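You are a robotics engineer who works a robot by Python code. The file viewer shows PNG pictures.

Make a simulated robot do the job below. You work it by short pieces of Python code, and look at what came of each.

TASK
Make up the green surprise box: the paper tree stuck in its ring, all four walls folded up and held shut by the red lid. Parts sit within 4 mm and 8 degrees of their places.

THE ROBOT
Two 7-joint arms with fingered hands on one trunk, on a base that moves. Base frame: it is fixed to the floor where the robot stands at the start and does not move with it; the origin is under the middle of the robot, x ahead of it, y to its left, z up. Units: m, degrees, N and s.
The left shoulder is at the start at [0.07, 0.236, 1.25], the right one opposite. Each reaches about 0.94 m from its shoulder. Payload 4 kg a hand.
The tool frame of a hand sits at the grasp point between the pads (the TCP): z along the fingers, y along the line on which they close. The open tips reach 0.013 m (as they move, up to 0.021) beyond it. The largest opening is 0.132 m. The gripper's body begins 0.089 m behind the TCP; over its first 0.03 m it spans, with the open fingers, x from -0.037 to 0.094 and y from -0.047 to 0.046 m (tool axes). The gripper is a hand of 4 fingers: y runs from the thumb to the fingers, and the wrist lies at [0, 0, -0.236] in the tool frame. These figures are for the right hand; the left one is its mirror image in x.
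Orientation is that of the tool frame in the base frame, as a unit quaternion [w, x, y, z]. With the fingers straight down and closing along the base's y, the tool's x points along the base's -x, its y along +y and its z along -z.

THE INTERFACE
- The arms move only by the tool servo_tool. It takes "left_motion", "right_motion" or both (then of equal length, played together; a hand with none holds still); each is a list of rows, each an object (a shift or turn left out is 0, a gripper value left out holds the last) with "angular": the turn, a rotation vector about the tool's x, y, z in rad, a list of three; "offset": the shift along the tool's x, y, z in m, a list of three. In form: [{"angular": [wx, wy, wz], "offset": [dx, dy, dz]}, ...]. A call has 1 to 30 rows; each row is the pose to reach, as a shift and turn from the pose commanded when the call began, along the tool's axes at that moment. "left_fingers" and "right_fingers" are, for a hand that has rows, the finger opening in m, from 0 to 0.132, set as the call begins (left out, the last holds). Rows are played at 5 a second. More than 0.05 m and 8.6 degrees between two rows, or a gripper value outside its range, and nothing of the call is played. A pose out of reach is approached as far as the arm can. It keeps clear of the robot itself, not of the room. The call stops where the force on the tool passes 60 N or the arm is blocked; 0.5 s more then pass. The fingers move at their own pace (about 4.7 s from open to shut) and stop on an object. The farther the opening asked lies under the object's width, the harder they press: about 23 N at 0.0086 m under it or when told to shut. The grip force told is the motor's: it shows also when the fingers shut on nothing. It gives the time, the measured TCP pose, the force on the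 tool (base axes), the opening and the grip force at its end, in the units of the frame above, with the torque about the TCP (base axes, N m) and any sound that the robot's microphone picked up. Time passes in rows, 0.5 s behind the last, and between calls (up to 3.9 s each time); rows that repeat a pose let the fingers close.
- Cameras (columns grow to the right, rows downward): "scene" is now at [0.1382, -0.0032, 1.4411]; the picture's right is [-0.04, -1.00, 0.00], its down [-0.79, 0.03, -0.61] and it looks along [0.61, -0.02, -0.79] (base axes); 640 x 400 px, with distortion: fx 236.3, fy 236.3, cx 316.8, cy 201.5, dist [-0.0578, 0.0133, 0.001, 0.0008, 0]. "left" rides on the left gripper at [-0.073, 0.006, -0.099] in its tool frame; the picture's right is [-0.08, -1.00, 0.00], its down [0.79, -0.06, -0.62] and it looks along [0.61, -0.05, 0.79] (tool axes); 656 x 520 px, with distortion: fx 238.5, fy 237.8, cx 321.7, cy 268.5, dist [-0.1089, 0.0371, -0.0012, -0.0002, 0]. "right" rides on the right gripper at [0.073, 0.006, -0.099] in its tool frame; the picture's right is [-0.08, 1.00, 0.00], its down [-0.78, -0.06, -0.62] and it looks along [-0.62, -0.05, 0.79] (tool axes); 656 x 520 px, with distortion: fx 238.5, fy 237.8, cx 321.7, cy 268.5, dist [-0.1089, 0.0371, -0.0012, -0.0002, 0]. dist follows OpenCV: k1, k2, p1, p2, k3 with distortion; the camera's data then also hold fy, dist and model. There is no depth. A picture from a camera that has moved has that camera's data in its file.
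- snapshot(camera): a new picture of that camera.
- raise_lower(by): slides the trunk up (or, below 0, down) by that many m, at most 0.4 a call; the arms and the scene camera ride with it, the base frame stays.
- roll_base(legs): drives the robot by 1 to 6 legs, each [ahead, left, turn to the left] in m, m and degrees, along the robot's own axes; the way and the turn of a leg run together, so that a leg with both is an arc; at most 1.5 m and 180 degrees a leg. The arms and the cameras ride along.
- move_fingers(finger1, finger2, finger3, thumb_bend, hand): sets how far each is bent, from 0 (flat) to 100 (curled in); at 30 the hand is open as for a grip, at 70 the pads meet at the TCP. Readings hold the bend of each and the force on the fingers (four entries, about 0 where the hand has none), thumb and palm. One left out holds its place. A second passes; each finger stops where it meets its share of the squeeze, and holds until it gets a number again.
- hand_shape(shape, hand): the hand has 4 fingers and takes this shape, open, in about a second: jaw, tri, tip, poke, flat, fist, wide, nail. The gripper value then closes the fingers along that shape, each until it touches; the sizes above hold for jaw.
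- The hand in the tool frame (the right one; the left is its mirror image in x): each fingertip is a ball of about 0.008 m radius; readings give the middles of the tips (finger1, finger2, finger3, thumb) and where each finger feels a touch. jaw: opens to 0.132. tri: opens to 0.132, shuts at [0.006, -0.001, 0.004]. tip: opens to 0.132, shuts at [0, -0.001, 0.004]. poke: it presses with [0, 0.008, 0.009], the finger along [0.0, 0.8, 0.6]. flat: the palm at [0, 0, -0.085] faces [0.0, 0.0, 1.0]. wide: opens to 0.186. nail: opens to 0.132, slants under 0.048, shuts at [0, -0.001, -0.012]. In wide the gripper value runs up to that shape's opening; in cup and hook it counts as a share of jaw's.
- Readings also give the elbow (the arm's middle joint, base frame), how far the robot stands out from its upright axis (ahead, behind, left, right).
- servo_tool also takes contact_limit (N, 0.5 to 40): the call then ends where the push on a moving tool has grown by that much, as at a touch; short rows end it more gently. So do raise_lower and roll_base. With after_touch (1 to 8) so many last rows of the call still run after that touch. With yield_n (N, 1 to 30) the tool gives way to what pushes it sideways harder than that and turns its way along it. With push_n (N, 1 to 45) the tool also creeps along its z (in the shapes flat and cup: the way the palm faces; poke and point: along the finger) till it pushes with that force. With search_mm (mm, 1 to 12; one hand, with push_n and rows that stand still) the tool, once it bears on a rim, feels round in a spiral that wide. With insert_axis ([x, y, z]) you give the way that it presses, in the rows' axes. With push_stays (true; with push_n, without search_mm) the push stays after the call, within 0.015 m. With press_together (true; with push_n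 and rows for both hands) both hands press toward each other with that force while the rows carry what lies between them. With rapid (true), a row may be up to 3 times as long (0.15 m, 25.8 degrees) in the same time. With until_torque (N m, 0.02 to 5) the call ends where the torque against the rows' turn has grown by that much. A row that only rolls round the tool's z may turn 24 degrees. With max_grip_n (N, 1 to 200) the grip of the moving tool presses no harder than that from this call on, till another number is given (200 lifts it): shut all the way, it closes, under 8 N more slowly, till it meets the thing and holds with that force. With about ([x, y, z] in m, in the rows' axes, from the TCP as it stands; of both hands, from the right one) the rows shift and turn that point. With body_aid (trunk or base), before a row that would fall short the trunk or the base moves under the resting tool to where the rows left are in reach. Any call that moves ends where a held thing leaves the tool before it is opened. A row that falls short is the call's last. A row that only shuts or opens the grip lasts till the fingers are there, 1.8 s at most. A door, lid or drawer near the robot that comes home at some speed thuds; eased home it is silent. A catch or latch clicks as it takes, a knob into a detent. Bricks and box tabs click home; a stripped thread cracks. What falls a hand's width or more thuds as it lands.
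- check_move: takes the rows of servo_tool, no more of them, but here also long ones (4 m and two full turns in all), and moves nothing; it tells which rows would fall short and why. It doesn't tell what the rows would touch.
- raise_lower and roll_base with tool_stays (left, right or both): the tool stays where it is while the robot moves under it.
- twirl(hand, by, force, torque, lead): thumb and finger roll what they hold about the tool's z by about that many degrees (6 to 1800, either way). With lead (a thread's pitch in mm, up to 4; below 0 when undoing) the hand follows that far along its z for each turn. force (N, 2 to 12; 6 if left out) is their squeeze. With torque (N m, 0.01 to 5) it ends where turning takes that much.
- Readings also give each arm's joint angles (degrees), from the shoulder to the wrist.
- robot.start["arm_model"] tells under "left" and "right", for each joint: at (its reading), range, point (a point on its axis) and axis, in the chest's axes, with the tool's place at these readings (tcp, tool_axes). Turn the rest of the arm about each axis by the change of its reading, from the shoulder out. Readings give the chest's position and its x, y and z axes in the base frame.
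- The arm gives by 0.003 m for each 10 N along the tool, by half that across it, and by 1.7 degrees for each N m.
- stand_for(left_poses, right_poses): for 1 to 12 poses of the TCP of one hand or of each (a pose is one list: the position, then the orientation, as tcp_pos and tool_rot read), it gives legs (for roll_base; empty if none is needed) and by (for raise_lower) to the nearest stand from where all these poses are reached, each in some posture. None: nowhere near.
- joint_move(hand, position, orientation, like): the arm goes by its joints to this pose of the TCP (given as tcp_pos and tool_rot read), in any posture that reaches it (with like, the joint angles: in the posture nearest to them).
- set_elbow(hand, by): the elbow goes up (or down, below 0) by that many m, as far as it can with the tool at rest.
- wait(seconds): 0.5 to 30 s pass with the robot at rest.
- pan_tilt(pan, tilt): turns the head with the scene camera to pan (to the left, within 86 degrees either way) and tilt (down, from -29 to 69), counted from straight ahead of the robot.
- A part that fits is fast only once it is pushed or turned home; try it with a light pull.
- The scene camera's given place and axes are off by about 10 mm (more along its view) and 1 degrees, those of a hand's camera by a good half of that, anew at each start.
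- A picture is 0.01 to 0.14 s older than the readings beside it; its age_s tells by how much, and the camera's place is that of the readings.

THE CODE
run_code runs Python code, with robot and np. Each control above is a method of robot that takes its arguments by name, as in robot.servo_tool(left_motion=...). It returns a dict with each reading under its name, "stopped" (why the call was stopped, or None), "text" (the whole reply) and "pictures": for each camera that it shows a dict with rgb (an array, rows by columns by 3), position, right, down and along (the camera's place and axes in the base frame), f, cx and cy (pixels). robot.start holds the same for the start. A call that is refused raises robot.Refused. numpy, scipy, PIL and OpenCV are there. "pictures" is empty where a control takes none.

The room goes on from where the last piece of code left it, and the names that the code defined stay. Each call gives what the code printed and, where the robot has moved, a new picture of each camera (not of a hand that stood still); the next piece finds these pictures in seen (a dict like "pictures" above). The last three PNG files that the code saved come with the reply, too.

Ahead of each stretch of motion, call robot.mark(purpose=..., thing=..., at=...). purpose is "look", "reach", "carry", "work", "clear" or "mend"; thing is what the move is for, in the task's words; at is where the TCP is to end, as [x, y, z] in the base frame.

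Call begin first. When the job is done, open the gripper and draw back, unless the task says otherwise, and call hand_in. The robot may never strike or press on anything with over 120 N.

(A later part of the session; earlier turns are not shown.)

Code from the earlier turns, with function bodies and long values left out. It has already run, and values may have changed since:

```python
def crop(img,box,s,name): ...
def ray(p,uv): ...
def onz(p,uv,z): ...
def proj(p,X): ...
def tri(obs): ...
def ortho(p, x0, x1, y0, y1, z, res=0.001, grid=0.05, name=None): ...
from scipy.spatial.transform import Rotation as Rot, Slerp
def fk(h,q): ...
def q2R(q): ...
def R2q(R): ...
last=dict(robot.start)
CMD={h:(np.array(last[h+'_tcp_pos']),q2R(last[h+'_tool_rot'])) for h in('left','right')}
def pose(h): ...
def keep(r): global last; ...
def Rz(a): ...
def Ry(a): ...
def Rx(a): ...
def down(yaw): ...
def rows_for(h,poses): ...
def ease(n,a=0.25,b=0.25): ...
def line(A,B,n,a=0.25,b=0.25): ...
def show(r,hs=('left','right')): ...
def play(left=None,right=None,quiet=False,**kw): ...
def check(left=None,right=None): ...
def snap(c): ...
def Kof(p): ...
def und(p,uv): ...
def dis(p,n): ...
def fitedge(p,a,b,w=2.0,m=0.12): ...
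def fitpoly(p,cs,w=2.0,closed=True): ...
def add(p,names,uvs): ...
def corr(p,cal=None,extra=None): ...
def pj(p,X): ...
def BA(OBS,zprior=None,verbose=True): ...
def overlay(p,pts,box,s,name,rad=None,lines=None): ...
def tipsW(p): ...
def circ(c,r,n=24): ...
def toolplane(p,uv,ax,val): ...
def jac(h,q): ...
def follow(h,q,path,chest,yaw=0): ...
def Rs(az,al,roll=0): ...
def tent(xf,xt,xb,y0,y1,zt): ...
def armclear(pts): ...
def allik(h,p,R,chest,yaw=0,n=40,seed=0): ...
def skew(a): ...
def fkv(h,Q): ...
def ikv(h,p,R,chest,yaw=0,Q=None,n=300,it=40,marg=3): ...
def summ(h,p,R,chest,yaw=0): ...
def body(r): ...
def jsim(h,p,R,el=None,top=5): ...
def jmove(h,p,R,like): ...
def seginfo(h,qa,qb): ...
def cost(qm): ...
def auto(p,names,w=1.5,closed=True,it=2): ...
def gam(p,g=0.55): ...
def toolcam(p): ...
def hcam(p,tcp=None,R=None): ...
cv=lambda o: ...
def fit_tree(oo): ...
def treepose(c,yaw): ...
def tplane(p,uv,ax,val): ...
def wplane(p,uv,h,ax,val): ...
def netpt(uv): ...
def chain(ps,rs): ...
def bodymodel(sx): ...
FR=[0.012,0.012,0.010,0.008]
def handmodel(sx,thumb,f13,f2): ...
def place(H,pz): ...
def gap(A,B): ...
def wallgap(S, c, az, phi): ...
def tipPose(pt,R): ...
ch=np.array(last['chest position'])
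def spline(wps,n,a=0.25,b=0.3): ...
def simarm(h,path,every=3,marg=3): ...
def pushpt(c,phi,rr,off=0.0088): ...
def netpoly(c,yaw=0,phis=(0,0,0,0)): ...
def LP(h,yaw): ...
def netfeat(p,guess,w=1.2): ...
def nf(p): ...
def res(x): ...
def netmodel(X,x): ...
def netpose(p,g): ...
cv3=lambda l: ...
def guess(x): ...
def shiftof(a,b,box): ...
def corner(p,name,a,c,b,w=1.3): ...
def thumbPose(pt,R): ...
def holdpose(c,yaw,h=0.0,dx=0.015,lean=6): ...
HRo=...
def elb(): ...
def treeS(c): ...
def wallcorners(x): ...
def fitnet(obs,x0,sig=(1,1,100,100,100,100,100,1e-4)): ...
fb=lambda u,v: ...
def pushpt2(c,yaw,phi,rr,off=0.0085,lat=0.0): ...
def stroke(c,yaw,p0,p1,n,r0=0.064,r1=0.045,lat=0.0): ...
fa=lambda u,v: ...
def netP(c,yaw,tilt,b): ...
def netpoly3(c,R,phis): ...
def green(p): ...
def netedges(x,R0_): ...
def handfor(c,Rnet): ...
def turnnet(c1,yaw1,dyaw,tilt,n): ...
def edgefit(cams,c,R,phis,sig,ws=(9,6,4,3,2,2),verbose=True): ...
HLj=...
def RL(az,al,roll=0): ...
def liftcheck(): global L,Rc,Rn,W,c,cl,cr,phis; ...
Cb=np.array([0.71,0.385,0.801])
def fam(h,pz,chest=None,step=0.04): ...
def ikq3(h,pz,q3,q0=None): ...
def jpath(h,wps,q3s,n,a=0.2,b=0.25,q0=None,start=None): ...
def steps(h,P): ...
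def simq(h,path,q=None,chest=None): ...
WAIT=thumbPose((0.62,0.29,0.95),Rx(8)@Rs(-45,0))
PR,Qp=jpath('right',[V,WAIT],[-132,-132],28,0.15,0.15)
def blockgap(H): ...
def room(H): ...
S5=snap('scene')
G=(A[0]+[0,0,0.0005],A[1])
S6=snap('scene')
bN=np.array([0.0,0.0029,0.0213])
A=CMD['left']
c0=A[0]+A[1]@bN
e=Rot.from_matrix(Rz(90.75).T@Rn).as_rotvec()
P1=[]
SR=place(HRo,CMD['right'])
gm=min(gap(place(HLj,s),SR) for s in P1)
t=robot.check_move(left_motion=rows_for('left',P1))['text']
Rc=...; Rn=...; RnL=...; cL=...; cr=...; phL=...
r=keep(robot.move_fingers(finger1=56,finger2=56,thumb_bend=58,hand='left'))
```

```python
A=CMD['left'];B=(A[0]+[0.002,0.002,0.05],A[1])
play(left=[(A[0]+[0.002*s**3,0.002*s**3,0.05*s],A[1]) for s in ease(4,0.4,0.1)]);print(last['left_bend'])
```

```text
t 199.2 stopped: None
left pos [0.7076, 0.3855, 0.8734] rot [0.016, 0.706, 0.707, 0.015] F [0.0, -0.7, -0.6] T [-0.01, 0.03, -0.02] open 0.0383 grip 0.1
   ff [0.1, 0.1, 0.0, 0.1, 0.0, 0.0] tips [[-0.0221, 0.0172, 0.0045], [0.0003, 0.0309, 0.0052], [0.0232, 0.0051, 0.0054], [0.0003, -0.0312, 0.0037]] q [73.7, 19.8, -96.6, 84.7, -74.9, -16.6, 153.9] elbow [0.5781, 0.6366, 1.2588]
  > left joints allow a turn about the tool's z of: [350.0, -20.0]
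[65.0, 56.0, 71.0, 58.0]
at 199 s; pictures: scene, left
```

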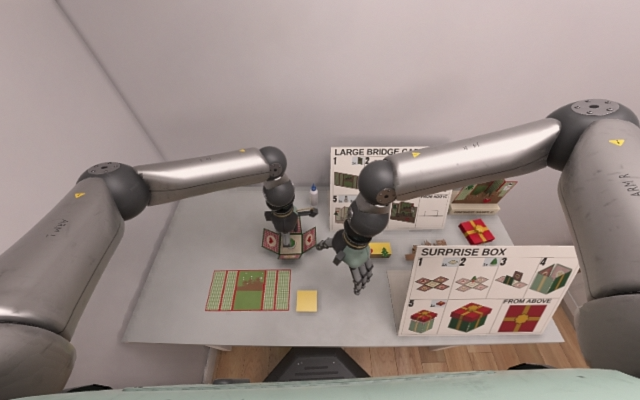

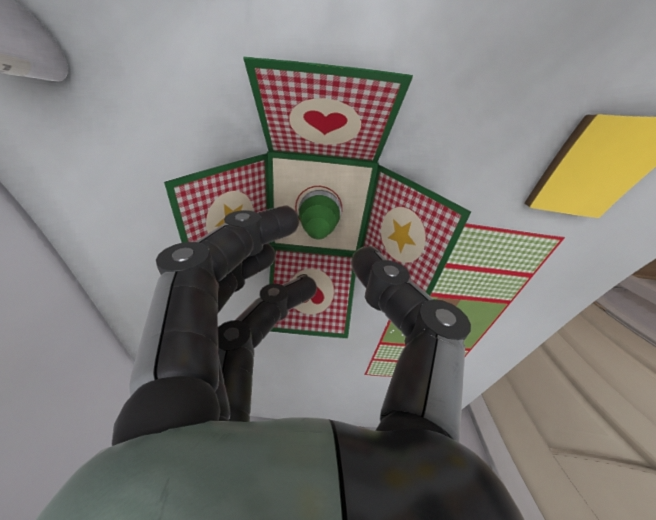

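```python
L=snap('left');cl=hcam(L)
cL,RnL,phL,WL=edgefit([cl],Cb,Rz(180),phL,[0.004]*3+[2,2,4]+[1,1,1,1])
KF={0:[(0.065,-0.057),(0.087,-0.032),(0.103,-0.012)],30:[(0.058,-0.05),(0.071,-0.019),(0.074,0.005)],57:[(0.05,-0.047),(0.042,-0.015),(0.029,0.005)],71:[(0.039,-0.042),(0.023,-0.012),(0.005,0.005)],82:[(0.036,-0.041),(0.011,-0.018),(-0.013,-0.014)],100:[(0.03,-0.04),(-0.002,-0.035),(-0.014,-0.055)]}
KT={0:[(-0.066,-0.06),(-0.089,-0.035),(-0.104,-0.014)],30:[(-0.058,-0.05),(-0.071,-0.02),(-0.076,0.004)],57:[(-0.055,-0.047),(-0.040,-0.017),(-0.031,0.004)],70:[(-0.046,-0.043),(-0.024,-0.014),(-0.010,0.004)]}
def kf(K,b):
    ks=sorted(K);A=np.array([K[k] for k in ks]);return [tuple(float(np.interp(b,ks,A[:,i,j])) for j in range(2)) for i in range(3)]
def hand(sx,b):
    o=bodymodel(sx)+chain([(0,-0.025,-0.09)]+[(0,)+a for a in kf(KT,b[3])],FR)
    for x,bb in zip((sx*0.023,0,-sx*0.023),b): o+=chain([(x,0.028,-0.09)]+[(x,)+a for a in kf(KF,bb)],FR)
    return np.array(o)
Cb=np.array([0.7092,0.3842,0.801])
def walls(H,ph=(56,50,59,48),c=None): return [float(wallgap(H,Cb if c is None else c,az,p).min().round(3)) for az,p in zip((180,-90,0,90),ph)]
RF=RL(-90,63)
def Ppose(u,h,R=RF,x=0.0): return (Cb+[x,-u,h]-R@np.array([0,-0.001,0.0045]),R)
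PRE=Ppose(-0.098,0.068)
PL=spline([CMD['left'],(np.array([0.709,0.415,0.905]),RL(-90,18)),(np.array([0.71,0.465,0.903]),RL(-90,48)),PRE],14,0.1,0.25)
RP=Rs(-45,0)@Rx(-8);PRESS=thumbPose(Cb+[0.012,-0.026,0.022],RP)
PR=[CMD['right']]*6+spline([CMD['right'],thumbPose(Cb+[-0.02,-0.045,0.105],RP),thumbPose(Cb+[0.010,-0.027,0.06],RP)],10)
PL=PL+[PL[-1]]*2
for i in range(16):
    t=min(1,i/15);H=place(hand(-1,(60-30*t,52-27*t,74+8*t,52-27*t)),PL[i]);H2=place(hand(-1,(64,56,71,57)),PL[i]);HR=place(HRo,PR[i])
    print(i,PL[i][0].round(3),walls(H),walls(H2)[3],'hands',gap(H,HR).round(3),walls(HR),room(HR)['c2'])
print(steps('left',PL),steps('right',PR));simarm('left',PL+line(PRE,Ppose(-0.02,0.03),5),every=4);simarm('right',PR+[PRESS],every=5);check(left=PL,right=PR)
```

```text
c [0.709  0.3845 0.8013] drot [ 0.1  0.1 -0.3] phis [57.  47.9 55.2 48.7] n [18 24 23 36] med px 0.17
0 [0.708 0.39  0.877] [0.031, 0.055, 0.032, 0.05] 0.047 hands 0.065 [0.096, 0.097, 0.187, 0.197] 0.193
1 [0.708 0.397 0.887] [0.034, 0.068, 0.034, 0.051] 0.048 hands 0.077 [0.096, 0.097, 0.187, 0.197] 0.193
2 [0.709 0.405 0.896] [0.037, 0.081, 0.036, 0.051] 0.047 hands 0.093 [0.096, 0.097, 0.187, 0.197] 0.193
3 [0.709 0.413 0.904] [0.041, 0.094, 0.038, 0.049] 0.045 hands 0.11 [0.096, 0.097, 0.187, 0.197] 0.193
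4 [0.709 0.423 0.909] [0.043, 0.106, 0.04, 0.046] 0.042 hands 0.128 [0.096, 0.097, 0.187, 0.197] 0.193
5 [0.709 0.433 0.912] [0.045, 0.118, 0.042, 0.043] 0.037 hands 0.136 [0.096, 0.097, 0.187, 0.197] 0.193
6 [0.71  0.444 0.912] [0.047, 0.128, 0.044, 0.039] 0.032 hands 0.142 [0.094, 0.095, 0.184, 0.194] 0.191
7 [0.71  0.454 0.909] [0.049, 0.137, 0.045, 0.034] 0.026 hands 0.143 [0.088, 0.088, 0.173, 0.186] 0.184
8 [0.71  0.464 0.904] [0.05, 0.144, 0.047, 0.029] 0.019 hands 0.14 [0.08, 0.079, 0.155, 0.171] 0.172
9 [0.71  0.472 0.896] [0.05, 0.147, 0.047, 0.024] 0.011 hands 0.138 [0.074, 0.071, 0.137, 0.157] 0.162
10 [0.71  0.478 0.886] [0.051, 0.148, 0.049, 0.021] 0.007 hands 0.138 [0.069, 0.064, 0.119, 0.143] 0.151
11 [0.71  0.483 0.878] [0.052, 0.148, 0.049, 0.022] 0.008 hands 0.137 [0.067, 0.056, 0.099, 0.126] 0.14
12 [0.71  0.485 0.873] [0.053, 0.148, 0.049, 0.024] 0.007 hands 0.128 [0.068, 0.051, 0.079, 0.109] 0.121
13 [0.71  0.486 0.871] [0.055, 0.149, 0.048, 0.026] 0.006 hands 0.119 [0.067, 0.045, 0.062, 0.094] 0.104
14 [0.71  0.486 0.871] [0.056, 0.15, 0.048, 0.027] 0.006 hands 0.114 [0.066, 0.041, 0.051, 0.084] 0.095
15 [0.71  0.486 0.871] [0.057, 0.151, 0.047, 0.027] 0.006 hands 0.114 [0.066, 0.04, 0.048, 0.081] 0.091
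(np.float64(0.0123), np.float64(6.0)) (np.float64(0.0222), np.float64(3.0))
0 [0.708 0.39  0.877] [ 73.  22. -96.  85. -74. -15. 152.] [0.58 0.65 1.26] (0.294, 0.175) arm-arm 0.25
4 [0.709 0.423 0.909] [ 69.  40. -88.  93. -61.  -1. 138.] [0.52 0.75 1.26] (0.388, 0.248) arm-arm 0.34
8 [0.71  0.464 0.904] [ 59.  52. -84.  85. -46.  24. 121.] [0.46 0.8  1.24] (0.483, 0.327) arm-arm 0.41
12 [0.71  0.485 0.873] [ 52.  48. -85.  68. -39.  46. 111.] [0.46 0.79 1.2 ] (0.528, 0.363) arm-arm 0.44
16 [0.71  0.478 0.867] [ 51.  47. -85.  67. -38.  46. 111.] [0.46 0.78 1.2 ] (0.521, 0.356) arm-arm 0.44
20 [0.71  0.408 0.833] [ 48.  39. -84.  65. -35.  41. 113.] [0.48 0.74 1.17] (0.452, 0.285) arm-arm 0.43
0 [0.567 0.237 0.947] [  91.   30. -112.  123.  -63.  -11.  -45.] [ 0.57 -0.07  1.35] (0.089, 0.268) arm-arm 0.22
5 [0.567 0.237 0.947] [  91.   30. -112.  123.  -63.  -11.  -45.] [ 0.57 -0.07  1.35] (0.089, 0.268) arm-arm 0.22
10 [0.622 0.277 0.933] [  91.   12. -113.  100.  -70.    2.  -48.] [0.6  0.03 1.35] (0.152, 0.204) arm-arm 0.12
15 [0.667 0.305 0.875] [  86.    0. -118.   77.  -69.    7.  -58.] [0.6  0.1  1.32] (0.148, 0.146) arm-arm 0.06
16 [0.669 0.306 0.837] [  82.   -2. -120.   71.  -66.    6.  -60.] [0.6  0.12 1.29] (0.129, 0.129) arm-arm 0.07
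every row is in reach
left fingertips at the last pose, as now bent (base frame): [[0.727, 0.472, 0.889], [0.741, 0.481, 0.868], [0.715, 0.492, 0.848], [0.679, 0.482, 0.869]]
right fingertips at the last pose, as now bent (base frame): [[0.63, 0.237, 0.882], [0.614, 0.253, 0.882], [0.598, 0.269, 0.882], [0.719, 0.359, 0.862]]
at 199 s; pictures: scene
```

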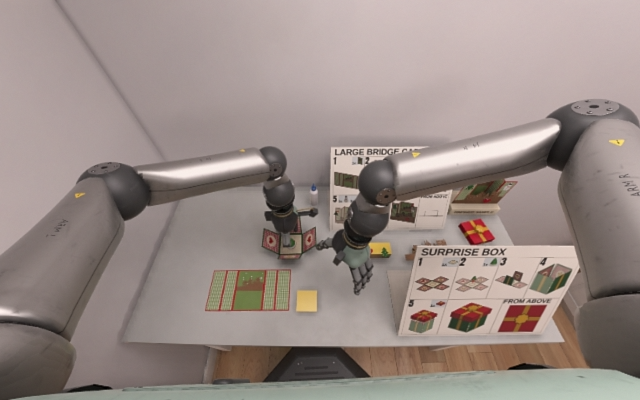

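```python
S=snap('scene');cs=corr(S)
overlay(cs,[np.array(last['left_elbow']),np.array(last['right_elbow'])],np.array([0,0,640,400]),2,'a.png',rad=0.06)
FIN=Ppose(-0.02,0.03)
LIDP=(np.array([0.72,-0.285,0.817]),Rs(-80,0))
PR3=spline([PRESS,(PRESS[0]+[0,0,0.08],RP),(np.array([0.66,0.1,0.95]),Rs(-70,0)),(np.array([0.70,-0.22,0.94]),Rs(-80,0)),LIDP],24)
BOX=(Cb+[0,0,0.07],Rs(-90,-5))
for dy in (0,0.06,0.09,0.12):
    c2=ch-[0,dy,0]
    qs={}
    for h in('left','right'):
        q=np.array(last[h+'_joint angles'])
        for s in np.linspace(0,1,6): q=simq(h,[CMD[h]],q,ch-[0,dy*s,0])[0][0]
        qs[h]=q
    o=simq('left',PL+line(PRE,FIN,5),qs['left'],c2);print(dy,len(o),'elbow y max',max(p[3][1] for q,p in o).round(3),'min q4',min(q[3] for q,p in o).round(0),o[-1][0].round(0))
    o=simq('right',PR+PR3+PR3[::-1][:18]+line(PR3[6],BOX,6),qs['right'],c2);print('    right',len(o),'of',16+24+24,min(armclear(p)[0] for q,p in o),min(armclear(p)[1] for q,p in o),o[39][0].round(0) if len(o)>39 else None,o[-1][0].round(0))
for q3 in(-115,-130):
    q=ikq3('left',CMD['left'],q3);o=simq('left',PL+line(PRE,FIN,5),q);print(q3,q.round(0),len(o),max(p[3][1] for q,p in o).round(3),o[-1][0].round(0))
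```

```text
0 21 elbow y max 0.8 min q4 65.0 [ 48.  39. -84.  65. -35.  41. 113.]
    right 64 of 64 0.044 0.114 [  76.   48. -127.   41.  -48.   26.  -94.] [  79.   -2. -109.   66.  -65.   -1.  -20.]
0.06 21 elbow y max 0.756 min q4 60.0 [ 50.  42. -86.  60. -38.  48. 109.]
    right 64 of 64 0.049 0.114 [  79.   51. -124.   56.  -50.   16.  -86.] [  78.  -13. -110.   53.  -65.    3.  -21.]
0.09 21 elbow y max 0.731 min q4 55.0 [ 50.  43. -87.  57. -40.  52. 105.]
    right 64 of 64 0.05 0.114 [  80.   51. -123.   62.  -50.   12.  -83.] [  77.  -20. -110.   43.  -66.    4.  -24.]
0.12 21 elbow y max 0.707 min q4 49.0 [ 51.  43. -88.  52. -43.  56. 101.]
    right 16 of 64 0.089 0.146 None [  76.  -20. -106.   44.  -80.    1.  -69.]
-115 [  85.   17. -115.   87.  -63.   -6.  160.] 21 0.801 [  56.   40. -103.   67.  -15.   44.  128.]
-130 [  94.   11. -131.   89.  -50.    2.  169.] 21 0.791 [  63.   38. -118.   68.    3.   45.  140.]
at 199 s; pictures: a.png
```

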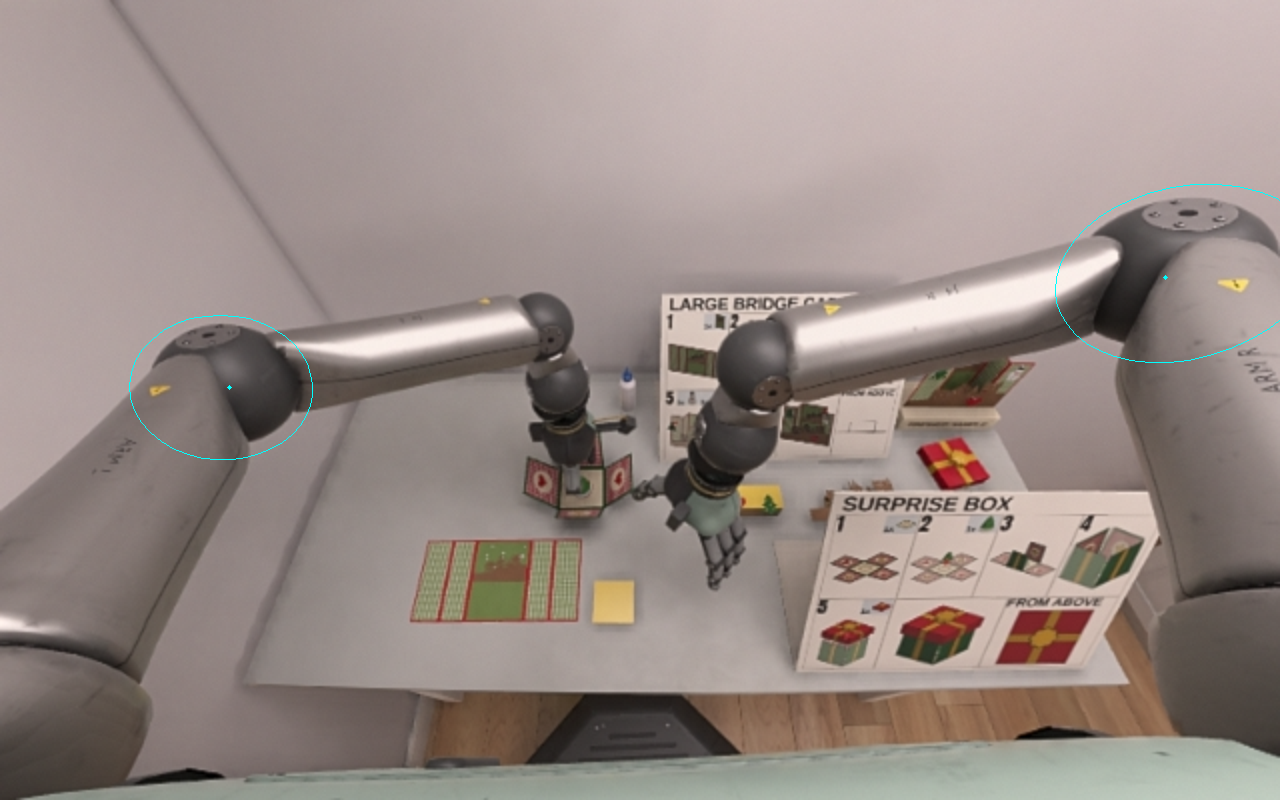

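```python
robot.mark(purpose='reach',thing='walls of the box (left hand from the side)',at=PRE[0].round(3).tolist())
play(left=PL[:3],max_grip_n=10,quiet=True);print(last['left_bend'],last['left_elbow'])
keep(robot.move_fingers(finger1=0,finger2=25,finger3=82,thumb_bend=25,hand='left'));print(last['time'],last['left_bend'])
body(robot.roll_base(legs=[[0,-0.06,0]],tool_stays='both'));print(last['left_bend'],ch,CMD['left'][0],PL[2][0],CMD['right'][0],WAIT[0])
```

```text
[56.0, 56.0, 71.0, 58.0] [0.5548, 0.701, 1.2631]
201.7 [44.0, 44.0, 77.0, 51.0]
t 204.1 stopped: None
left pos [0.7084, 0.4048, 0.8957] rot [0.078, 0.701, 0.705, -0.068] F [-0.1, -0.4, -0.1] T [0.04, 0.03, -0.01] open 0.142 grip 0.0
   ff [0.0, 0.0, 0.0, 0.0, 0.0, 0.1] tips [[-0.0235, 0.0865, -0.004], [-0.0006, 0.0726, 0.0049], [0.0234, -0.0105, -0.0118], [-0.0003, -0.0692, 0.0042]] q [72.7, 39.2, -92.2, 93.5, -67.4, -7.7, 141.5] elbow [0.5286, 0.6878, 1.2703]
right pos [0.5669, 0.2371, 0.9477] rot [-0.062, 0.922, -0.38, -0.029] F [-1.4, -0.4, -0.1] T [0.01, -0.01, 0.01] open 0.1322 grip 0.1
   ff [0.1, 0.0, 0.0, 0.0, 0.0, 0.0] tips [[0.023, 0.0741, 0.0051], [-0.0001, 0.0748, 0.0051], [-0.0227, 0.0742, 0.0057], [0.0003, -0.0758, 0.0045]] q [90.2, 19.7, -109.4, 118.1, -64.7, -9.6, -39.7] elbow [0.5903, -0.0714, 1.3489]
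[0.1898, 0.2539, 1.3564] [0.1833, 0.2493, -0.3] [0.619, 0.288, 0.503, 0.393]
[19.0, 31.0, 82.0, 34.0] [0.1902 0.3116 1.3568] [0.709  0.4058 0.8963] [0.7087 0.4046 0.8963] [0.5662 0.236  0.9467] [0.5666 0.2366 0.9465]
at 204 s; pictures: scene, left
```

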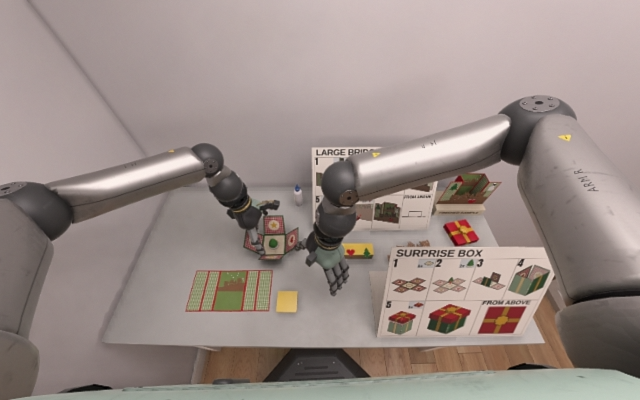

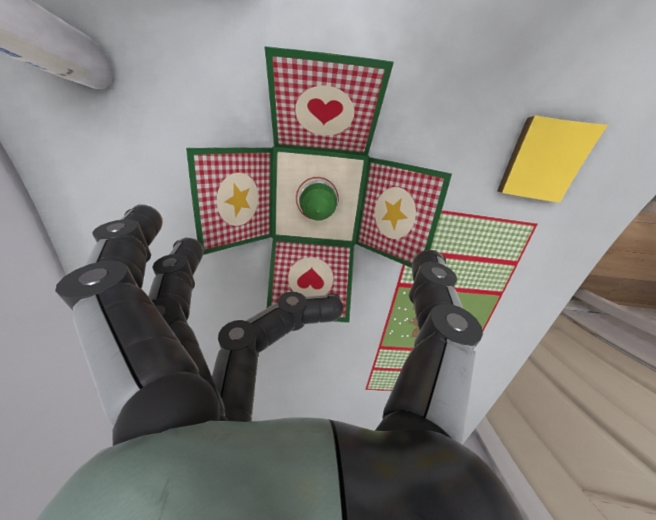

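```python
ch=np.array(last['chest position'])
L=snap('left');cl=hcam(L)
cL,RnL,phL,WL=edgefit([cl],Cb,Rz(180),phL,[0.004]*3+[2,2,4]+[2,2,2,2]);print(Rot.from_matrix(RnL).as_euler('ZYX',degrees=True))
print('DIP',tplane(L,(292,299.5),0,0.0135),'PIP',tplane(L,(235,333),0,0.0115))
print('f1 DIP',tplane(L,(113,227),0,-0.0325),'PIP',tplane(L,(91,276),0,-0.0345),'th DIP',tplane(L,(437,271),0,-0.0095),'PIP',tplane(L,(456,321),0,-0.0115))
q=toolcam(L);overlay(q,list(L['tips']),np.array([200,260,380,400]),5,'a.png',rad=0.008)
overlay(cl,[],np.array([260,135,380,255]),7,'b.png',lines=[[cL+RnL@np.array([0.017*np.cos(a),0.017*np.sin(a),0.003]) for a in np.linspace(0,6.3,30)],[cL,cL+[0,0,0.045]]]);
```

```text
c [0.7093 0.3856 0.8011] drot [-0.2  0.  -0.3] phis [56.2 48.2 54.2 48. ] n [35 24 32 36] med px 0.12
[179.7218  -0.0102   0.1573]
DIP [ 0.0135  0.0107 -0.017 ] PIP [ 0.0115  0.0344 -0.0424]
f1 DIP [-0.0325  0.0805 -0.029 ] PIP [-0.0345  0.0642 -0.0599] th DIP [-0.0095 -0.0639 -0.0136] PIP [-0.0115 -0.0572 -0.0489]
at 204 s; pictures: a.png, b.png
```

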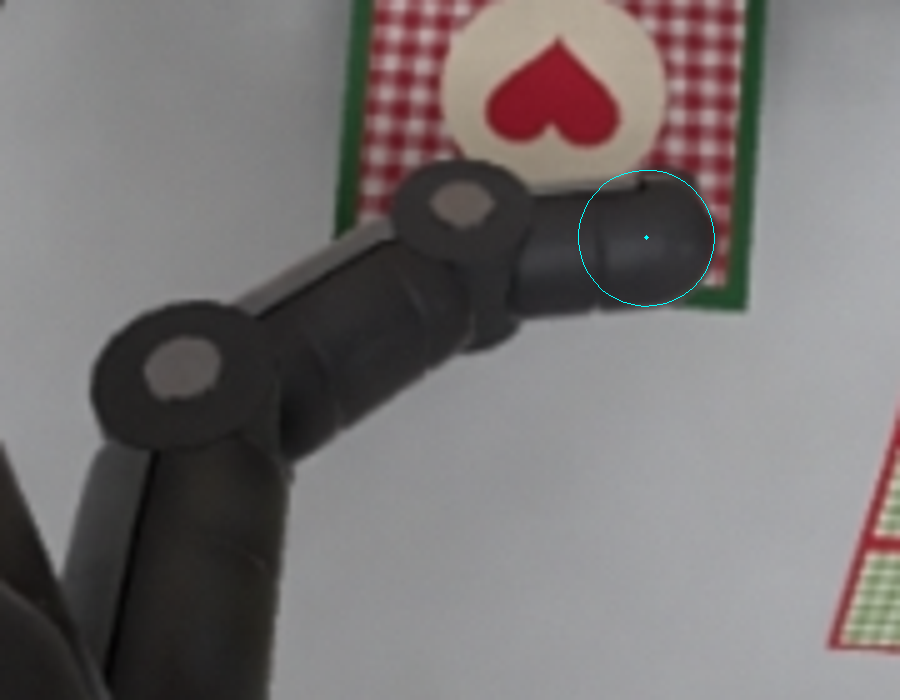

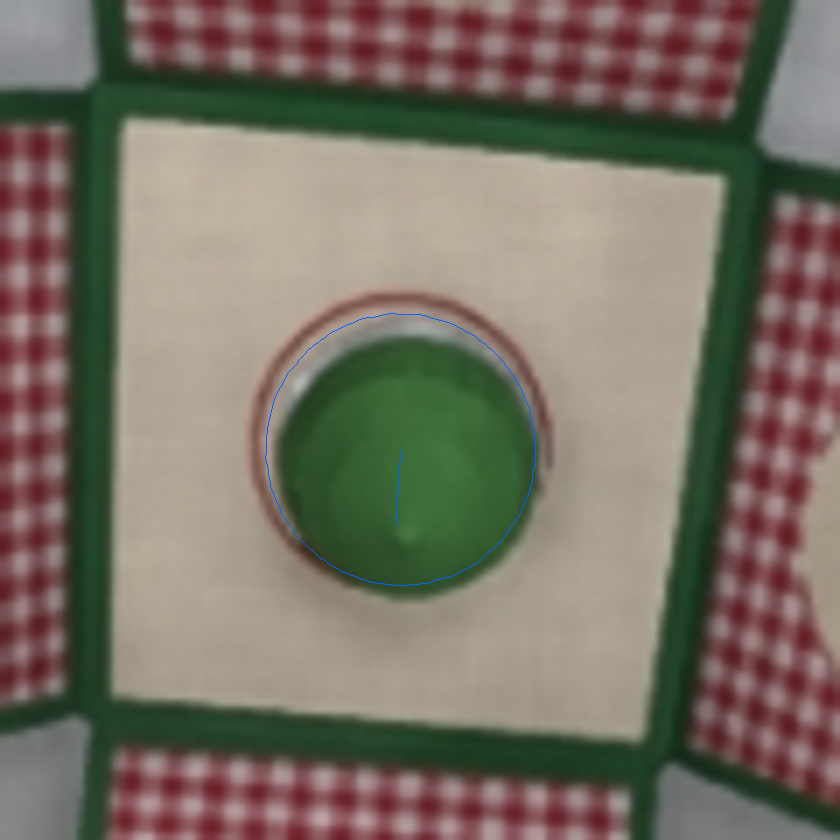

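```python
KF[82]=[(0.0345,-0.0424),(0.0107,-0.017),(-0.0105,-0.012)];KF[0]=[(0.069,-0.064),(0.091,-0.036),(0.103,-0.012)]
Cb=np.array([0.7092,0.3850,0.801]);RF=RL(-90.3,61)
PRE=Ppose(-0.085,0.058,RF)
PL=spline([CMD['left'],(np.array([0.709,0.428,0.904]),RL(-90,28)),(np.array([0.71,0.461,0.893]),RL(-90,49)),PRE],12,0.15,0.25)
PR=[CMD['right']]*2+spline([CMD['right'],thumbPose(Cb+[-0.02,-0.045,0.105],RP),thumbPose(Cb+[0.011,-0.027,0.05],RP)],10)
ok=True
for i in range(12):
    H=place(hand(-1,(10,28,82,30)),PL[i]);HR=place(HRo,PR[i]);g=min(min(walls(H)),gap(H,HR),min(walls(HR)));ok&=g>0.008
    print(i,PL[i][0].round(3),walls(H),'hands',gap(H,HR).round(3),walls(HR))
oL=simq('left',PL);oR=simq('right',PR);print(steps('left',PL),steps('right',PR),max(p[3][1] for q,p in oL).round(3),oR[-1][0].round(0))
t=robot.check_move(left_motion=rows_for('left',PL),right_motion=rows_for('right',PR))['text'];print(t[:60])
if ok and 'every row' in t and max(p[3][1] for q,p in oL)<0.77:
    keep(robot.move_fingers(finger1=0,finger2=25,finger3=86,thumb_bend=25,hand='left'))
    play(left=PL,right=PR);print(last['left_bend']);elb()
```

```text
0 [0.709 0.408 0.897] [0.021, 0.104, 0.021, 0.054] hands 0.098 [0.097, 0.098, 0.188, 0.199]
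1 [0.709 0.414 0.9  ] [0.024, 0.111, 0.024, 0.05] hands 0.111 [0.097, 0.098, 0.188, 0.199]
2 [0.709 0.422 0.903] [0.028, 0.118, 0.026, 0.046] hands 0.123 [0.095, 0.095, 0.184, 0.195]
3 [0.709 0.431 0.904] [0.03, 0.126, 0.028, 0.041] hands 0.121 [0.088, 0.088, 0.173, 0.186]
4 [0.709 0.44  0.904] [0.033, 0.132, 0.031, 0.036] hands 0.118 [0.08, 0.078, 0.154, 0.171]
5 [0.71  0.449 0.902] [0.035, 0.137, 0.033, 0.03] hands 0.116 [0.074, 0.07, 0.135, 0.156]
6 [0.71  0.457 0.897] [0.037, 0.14, 0.035, 0.024] hands 0.116 [0.069, 0.063, 0.115, 0.14]
7 [0.71  0.464 0.889] [0.037, 0.14, 0.036, 0.017] hands 0.118 [0.067, 0.055, 0.095, 0.123]
8 [0.71  0.469 0.879] [0.038, 0.138, 0.037, 0.012] hands 0.12 [0.066, 0.048, 0.074, 0.104]
9 [0.71  0.472 0.869] [0.039, 0.136, 0.038, 0.012] hands 0.119 [0.064, 0.04, 0.056, 0.088]
10 [0.71  0.473 0.863] [0.04, 0.135, 0.04, 0.014] hands 0.115 [0.062, 0.035, 0.045, 0.078]
11 [0.71  0.474 0.861] [0.041, 0.135, 0.04, 0.015] hands 0.113 [0.061, 0.033, 0.042, 0.075]
(np.float64(0.0112), np.float64(5.8)) (np.float64(0.0237), np.float64(3.2)) 0.754 [  83.  -10. -119.   64.  -69.   10.  -58.]
every row is in reach
left fingertips at the last pose, as n
t 208.9 stopped: None
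left pos [0.7102, 0.4725, 0.8606] rot [0.358, 0.609, 0.61, -0.358] F [-0.3, 0.2, 0.8] T [0.02, 0.01, -0.02] open 0.1694 grip 0.1
   ff [0.0, 0.0, 0.0, 0.0, 0.0, 0.0] tips [[-0.0231, 0.1005, -0.0108], [0.0001, 0.0791, 0.0034], [0.0226, -0.0154, -0.0189], [0.0, -0.0825, 0.0011]] q [53.9, 49.4, -87.7, 63.6, -41.5, 50.1, 107.1] elbow [0.4583, 0.7354, 1.2127]
right pos [0.6679, 0.3086, 0.8675] rot [0.066, 0.922, -0.38, -0.03] F [0.3, 0.0, -0.3] T [-0.04, -0.01, 0.03] open 0.1322 grip 0.0
   ff [0.1, 0.0, 0.0, 0.0, 0.0, 0.1] tips [[0.023, 0.0741, 0.0051], [-0.0001, 0.0748, 0.0051], [-0.0227, 0.0742, 0.0057], [0.0003, -0.0758, 0.0045]] q [84.9, -10.6, -120.2, 65.6, -67.8, 11.6, -57.0] elbow [0.5864, 0.1064, 1.3093]
  > left joints allow a turn about the tool's z of: [330.0, -90.0]
  > right joints allow a turn about the tool's z of: [240.0, -130.0]
[2.0, 25.0, 86.0, 27.0]
right arm clear of cards (0.144, 0.145)
at 209 s; pictures: scene, right, left
```

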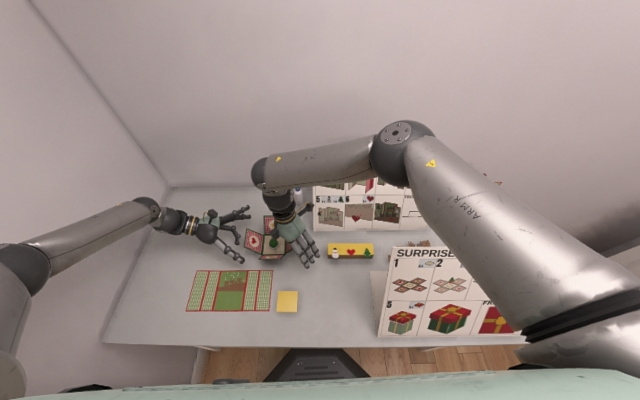

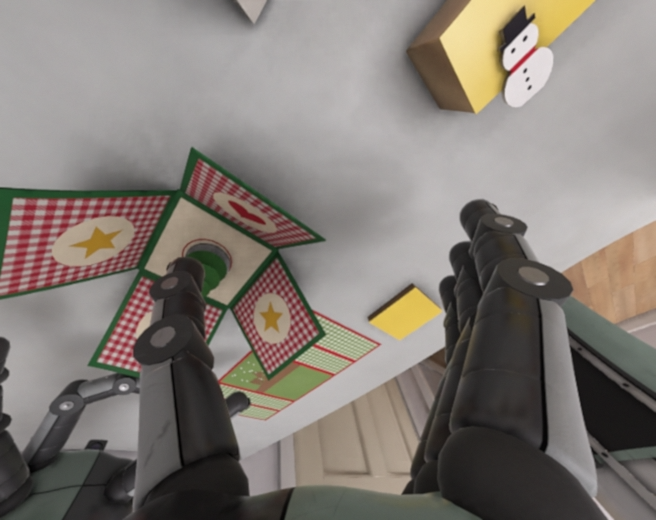

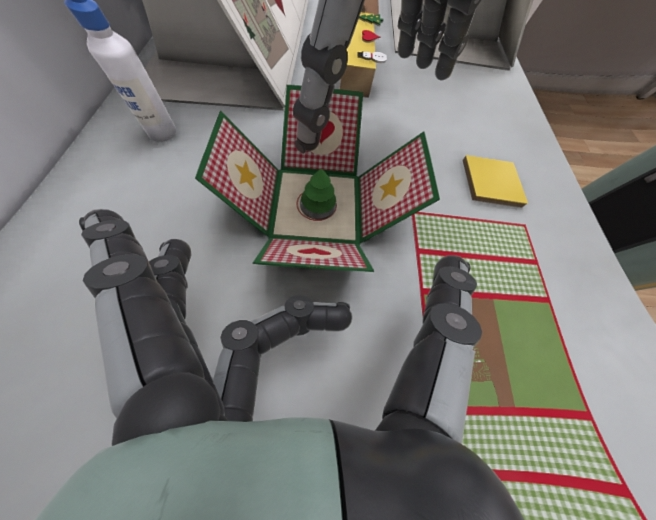

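```python
def look2(ph0,sigph=(3,3,3,3),c0=None,pics=True):
    global L,Rc,cl,cr,cL,RnL,phL,WL,cR,RnR,phR,WR
    L=snap('left');Rc=snap('right');cl,cr=hcam(L),hcam(Rc);c0=Cb if c0 is None else c0
    cL,RnL,phL,WL=edgefit([cl],c0,Rz(179.7),ph0,[0.003,0.003,0.002]+[1,1,3]+list(sigph))
    cR,RnR,phR,WR=edgefit([cr],c0,Rz(179.7),ph0,[0.003,0.003,0.002]+[1,1,3]+list(sigph))
    if pics:
        overlay(cl,[],np.array([100,40,550,400]),2.4,'a.png',lines=netpoly3(cL,RnL,phL));overlay(cr,[],np.array([0,80,450,440]),2.4,'b.png',lines=netpoly3(cR,RnR,phR))
look2([56,48,54,48],pics=False)
print(tipsW(Rc)[3]-cR,pose('right')[0]-CMD['right'][0],pose('left')[0]-CMD['left'][0])
print('DIP',tplane(L,(299,304),0,0.0135),'PIP',tplane(L,(239,332),0,0.0115),'f1 DIP',tplane(L,(104,226),0,-0.0325),'PIP',tplane(L,(116,269),0,-0.0345),'th DIP',tplane(L,(457,277),0,-0.0095),'PIP',tplane(L,(456,320),0,-0.0115),'f2 DIP',tplane(L,(162,262),0,-0.0095))
d=np.array([0.013,-0.0265,0.015])-(tipsW(Rc)[3]-cR);print(d)
if np.abs(d[:2]).max()<0.007:
    A=CMD['right'];robot.mark(purpose='work',thing='box floor (hold it down)',at=(A[0]+d).round(3).tolist())
    play(right=[(A[0]+d*[min(1,2*s),min(1,2*s),s],A[1]) for s in ease(4,0.2,0.4)],quiet=True)
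    play(right=[CMD['right']]*5,push_n=5,push_stays=True)
```

```text
c [0.7097 0.3859 0.802 ] drot [-0.2  0.1  0.1] phis [57.8 48.7 56.2 46.9] n [25 28 33 31] med px 0.11
c [0.7109 0.3861 0.8031] drot [-0.1 -0.3  0.1] phis [56.9 48.5 56.7 49.2] n [20 21 25 36] med px 0.23
[ 0.0096 -0.025   0.0489] [0.0002 0.0031 0.002 ] [-0.     -0.0014 -0.0006]
DIP [ 0.0135  0.0067 -0.02  ] PIP [ 0.0115  0.0327 -0.0417] f1 DIP [-0.0325  0.0844 -0.0287] PIP [-0.0345  0.0595 -0.0561] th DIP [-0.0095 -0.0734 -0.0176] PIP [-0.0115 -0.0575 -0.0484] f2 DIP [-0.0095  0.0727 -0.0203]
[ 0.0034 -0.0015 -0.0339]
t 211.4 stopped: None
right pos [0.6698, 0.3051, 0.8224] rot [0.066, 0.922, -0.381, -0.029] F [-0.6, -0.9, 0.5] T [0.08, -0.03, 0.0] open 0.1322 grip 0.0
   ff [0.0, 0.0, 0.0, 0.1, 1.2, 0.0] tips [[0.023, 0.0741, 0.0051], [-0.0001, 0.0748, 0.0051], [-0.0227, 0.0742, 0.0057], [0.0003, -0.0758, 0.0045]] q [80.0, -12.6, -123.7, 59.0, -64.7, 11.1, -59.8] elbow [0.5801, 0.1188, 1.2834]
  > left_mean force: [-0.06, -0.03, 0.0]
  > right_mean force: [0.09, -0.06, 0.42]
  > right_still pressing with: 5
  > right_touch: [-, -, -, [-0.0007, -0.0769, 0.0121]]
  > right joints allow a turn about the tool's z of: [250.0, -130.0]
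at 211 s; pictures: scene, right
```

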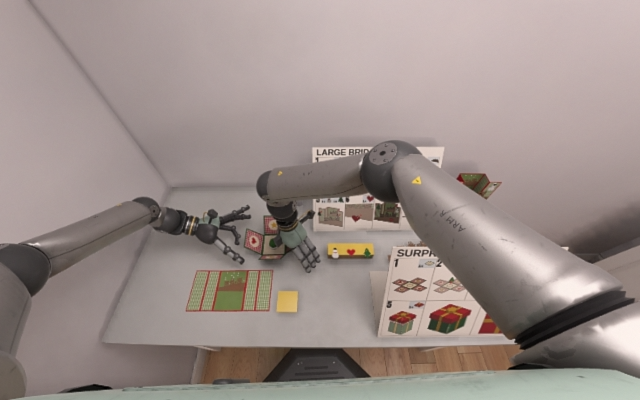

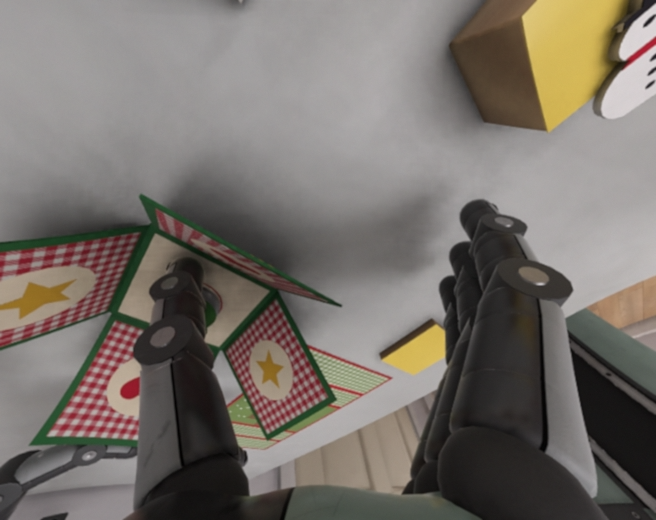

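```python
KF[0]=[(0.060,-0.057),(0.0855,-0.030),(0.103,-0.012)];KF[86]=[(0.0327,-0.0417),(0.0067,-0.020),(-0.0154,-0.019)];KT[30]=[(-0.0573,-0.0485),(-0.069,-0.016),(-0.076,0.004)]
FR=[0.012,0.011,0.009,0.008]
look2([56,48,54,48],pics=False);print(tipsW(Rc)[3]-cR,cL-pose('left')[0]+CMD['left'][0])
Cb=np.array([0.7095,0.3865,0.8018])
ST1=Ppose(-0.026,0.034,RF)
PL=spline([CMD['left'],Ppose(-0.05,0.038,RF),ST1],8,0.2,0.45)
HL_=hand(-1,(1,25,86,26));HR=place(HRo,pose('right'))
for s in PL:
    H=place(HL_,s);print(s[0].round(3),walls(H,(55,48,57,48)),gap(H,HR).round(3),room(H)['desk'])
```

```text
c [0.7096 0.386  0.802 ] drot [-0.2  0.1  0.1] phis [57.7 48.7 56.3 46.8] n [25 28 34 31] med px 0.12
c [0.7113 0.3858 0.7999] drot [0.3 0.1 0.5] phis [57.4 49.9 57.1 49.9] n [11 18 20 20] med px 0.17
[ 0.0112 -0.0282  0.0071] [0.7097 0.3873 0.8025]
[0.71  0.471 0.859] [0.038, 0.132, 0.037, 0.016] 0.115 0.04
[0.71  0.462 0.853] [0.03, 0.122, 0.029, 0.012] 0.106 0.033
[0.71  0.452 0.847] [0.02, 0.111, 0.02, 0.009] 0.097 0.027
[0.711 0.442 0.842] [0.012, 0.101, 0.012, 0.004] 0.088 0.023
[0.711 0.431 0.84 ] [0.005, 0.091, 0.007, -0.002] 0.08 0.02
[0.711 0.423 0.839] [0.001, 0.084, 0.003, -0.007] 0.074 0.019
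[0.711 0.418 0.838] [-0.002, 0.08, 0.001, -0.009] 0.07 0.019
[0.711 0.416 0.838] [-0.003, 0.079, 0.0, -0.01] 0.069 0.019
at 211 s; pictures: none, as the robot has not moved
```

```python
ST1=Ppose(-0.026,0.0285,RF,x=-0.0012)
PL=spline([CMD['left'],Ppose(-0.05,0.034,RF,x=-0.001),ST1],8,0.2,0.45)
print([walls(place(HL_,s),(55,48,57,48)) for s in PL[-3:]],room(place(HL_,ST1)))
robot.mark(purpose='work',thing='walls of the box (fold three up and hold them)',at=Ppose(-0.015,0.032,RF)[0].round(3).tolist())
play(left=PL);print(last['right_finger forces'])
look2([57,65,56,48],(3,10,3,3))
```

```text
[[0.004, 0.082, 0.005, -0.004], [0.001, 0.077, 0.001, -0.007], [0.0, 0.076, -0.0, -0.008]] {'desk': 0.013, 'block': 0.197, 'c1': 0.329, 'c2': 0.161}
t 213.5 stopped: None
left pos [0.7092, 0.4148, 0.8313] rot [0.358, 0.609, 0.61, -0.358] F [1.2, -0.6, 0.0] T [0.01, -0.02, 0.01] open 0.1712 grip 0.1
   ff [0.0, 0.0, 0.1, 0.0, 0.0, 0.1] tips [[-0.023, 0.1019, -0.0105], [0.0001, 0.0791, 0.0034], [0.0226, -0.0154, -0.0189], [0.0007, -0.083, -0.0005]] q [49.8, 43.8, -85.0, 63.0, -38.7, 44.6, 108.7] elbow [0.4648, 0.7071, 1.1837]
  > right_still pressing with: 5
  > right_touch: [-, -, -, [0.0005, -0.0816, 0.011]]
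  > left joints allow a turn about the tool's z of: [330.0, -100.0]
[0.0, 0.1, 0.1, 0.0, 5.2, 0.1]
c [0.71   0.3855 0.8013] drot [0.1 0.2 0.1] phis [57.  63.9 55.2 47.9] n [28  6 35 28] med px 0.16
c [0.7104 0.3856 0.8028] drot [0.3 0.3 0.3] phis [57.8 63.  56.5 49.9] n [13 13 28 21] med px 0.23
at 213 s; pictures: scene, left, a.png, b.png
```

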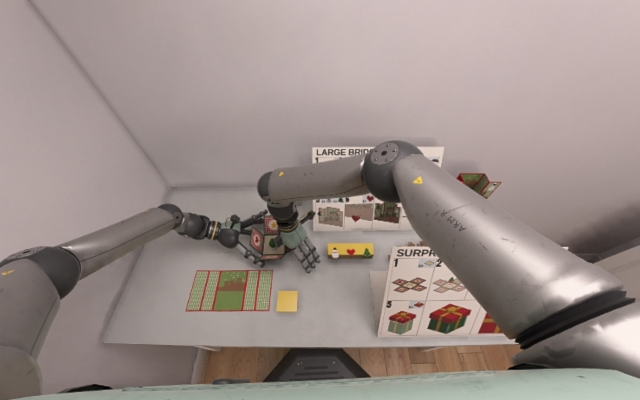

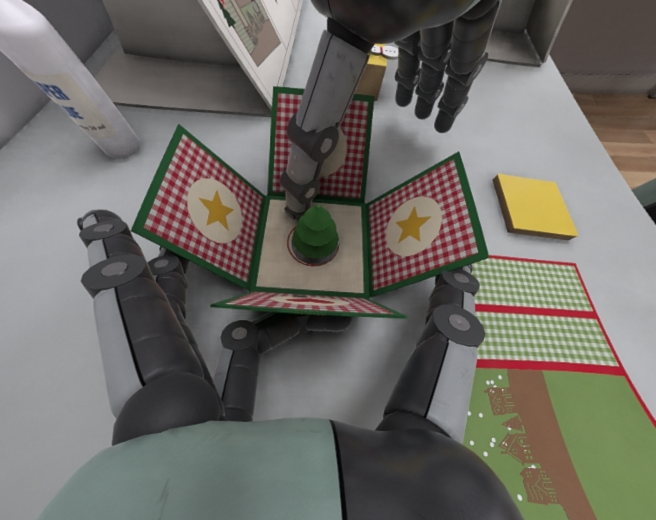

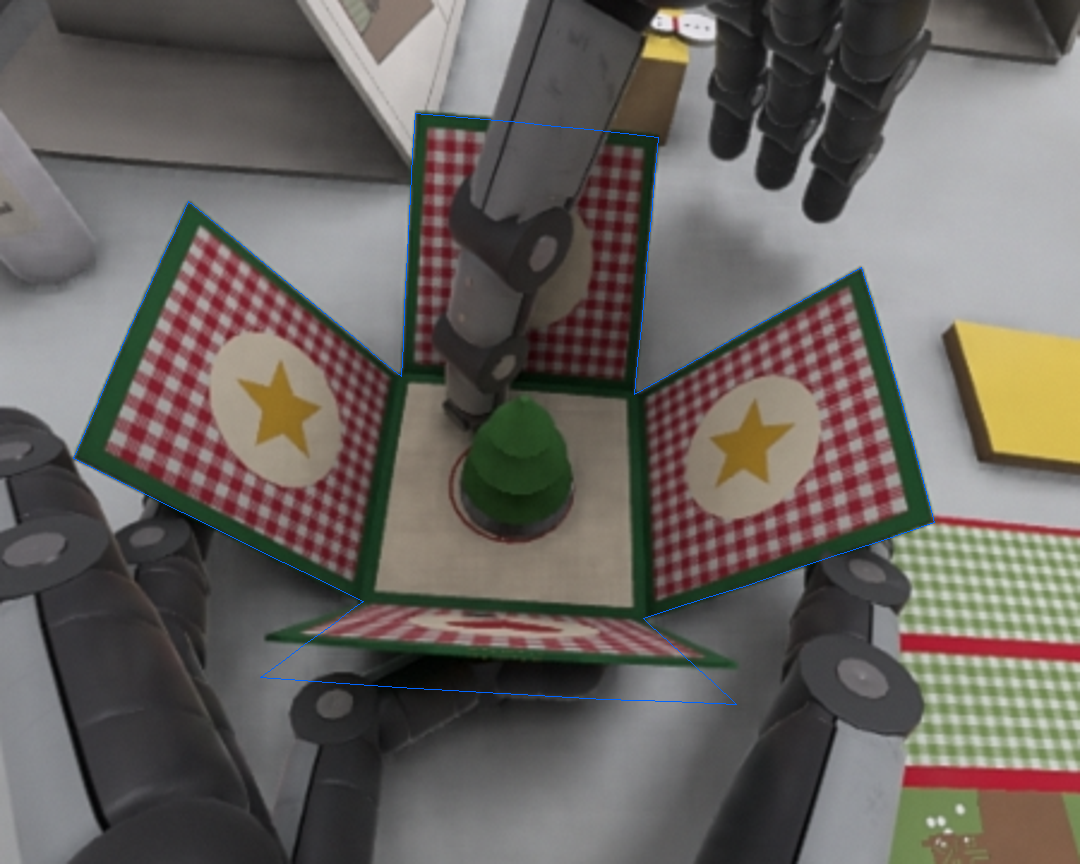

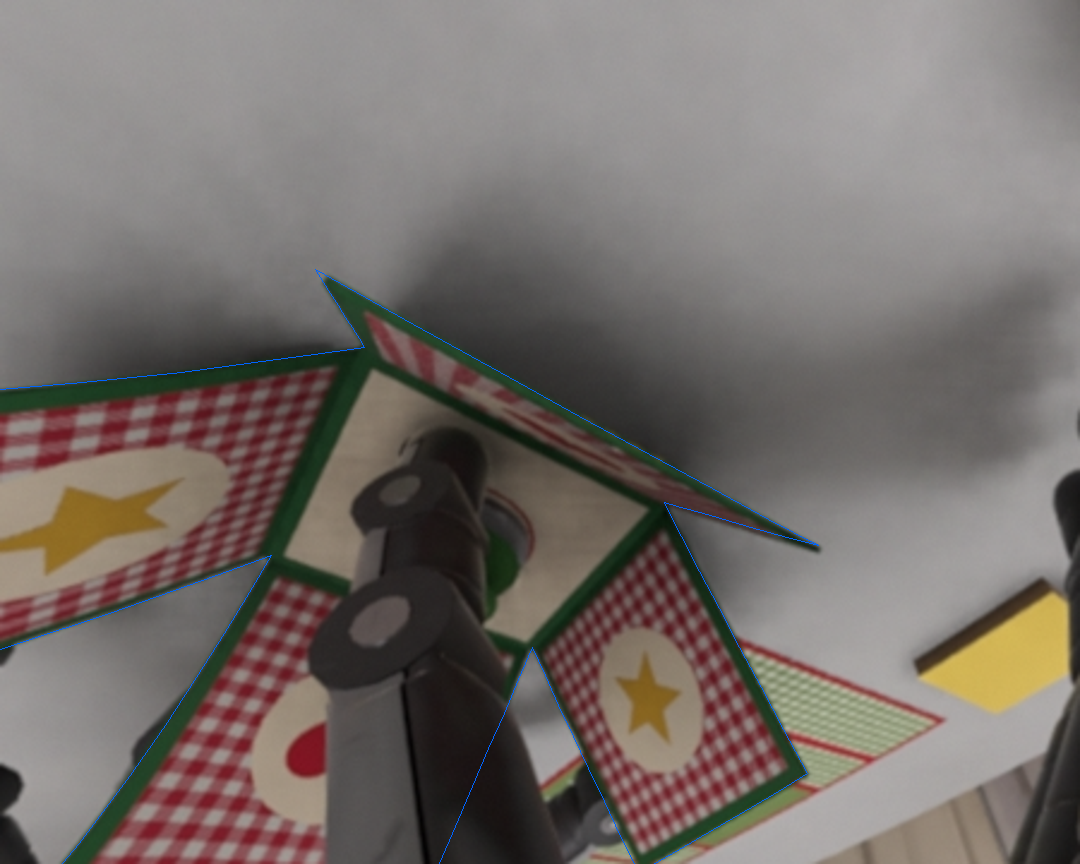

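```python
r=keep(robot.move_fingers(finger2=42,thumb_bend=43,hand='left'));show(r,['left']);print(last['left_bend'])
```

```text
t 214.8 stopped: None
left pos [0.7092, 0.4148, 0.8313] rot [0.358, 0.609, 0.61, -0.358] F [0.1, 1.0, 0.8] T [-0.03, 0.02, 0.0] open 0.1715 grip 0.2
   ff [0.0, 0.1, 0.1, 0.0, 0.0, 0.0] tips [[-0.0229, 0.1009, -0.0111], [-0.0002, 0.0701, 0.0048], [0.0226, -0.0154, -0.0189], [-0.0006, -0.0832, -0.0011]] q [49.8, 43.8, -85.0, 63.1, -38.7, 44.6, 108.7] elbow [0.4648, 0.7071, 1.1837]
  > left_mean force: [0.01, 0.09, -0.13]
  > right_mean force: [-0.07, -0.61, 5.02]
  > right_still pressing with: 5
  > right_touch: [-, -, -, [0.0011, -0.0805, 0.0103]]
[1.0, 32.0, 86.0, 31.0]
at 215 s; pictures: scene
```

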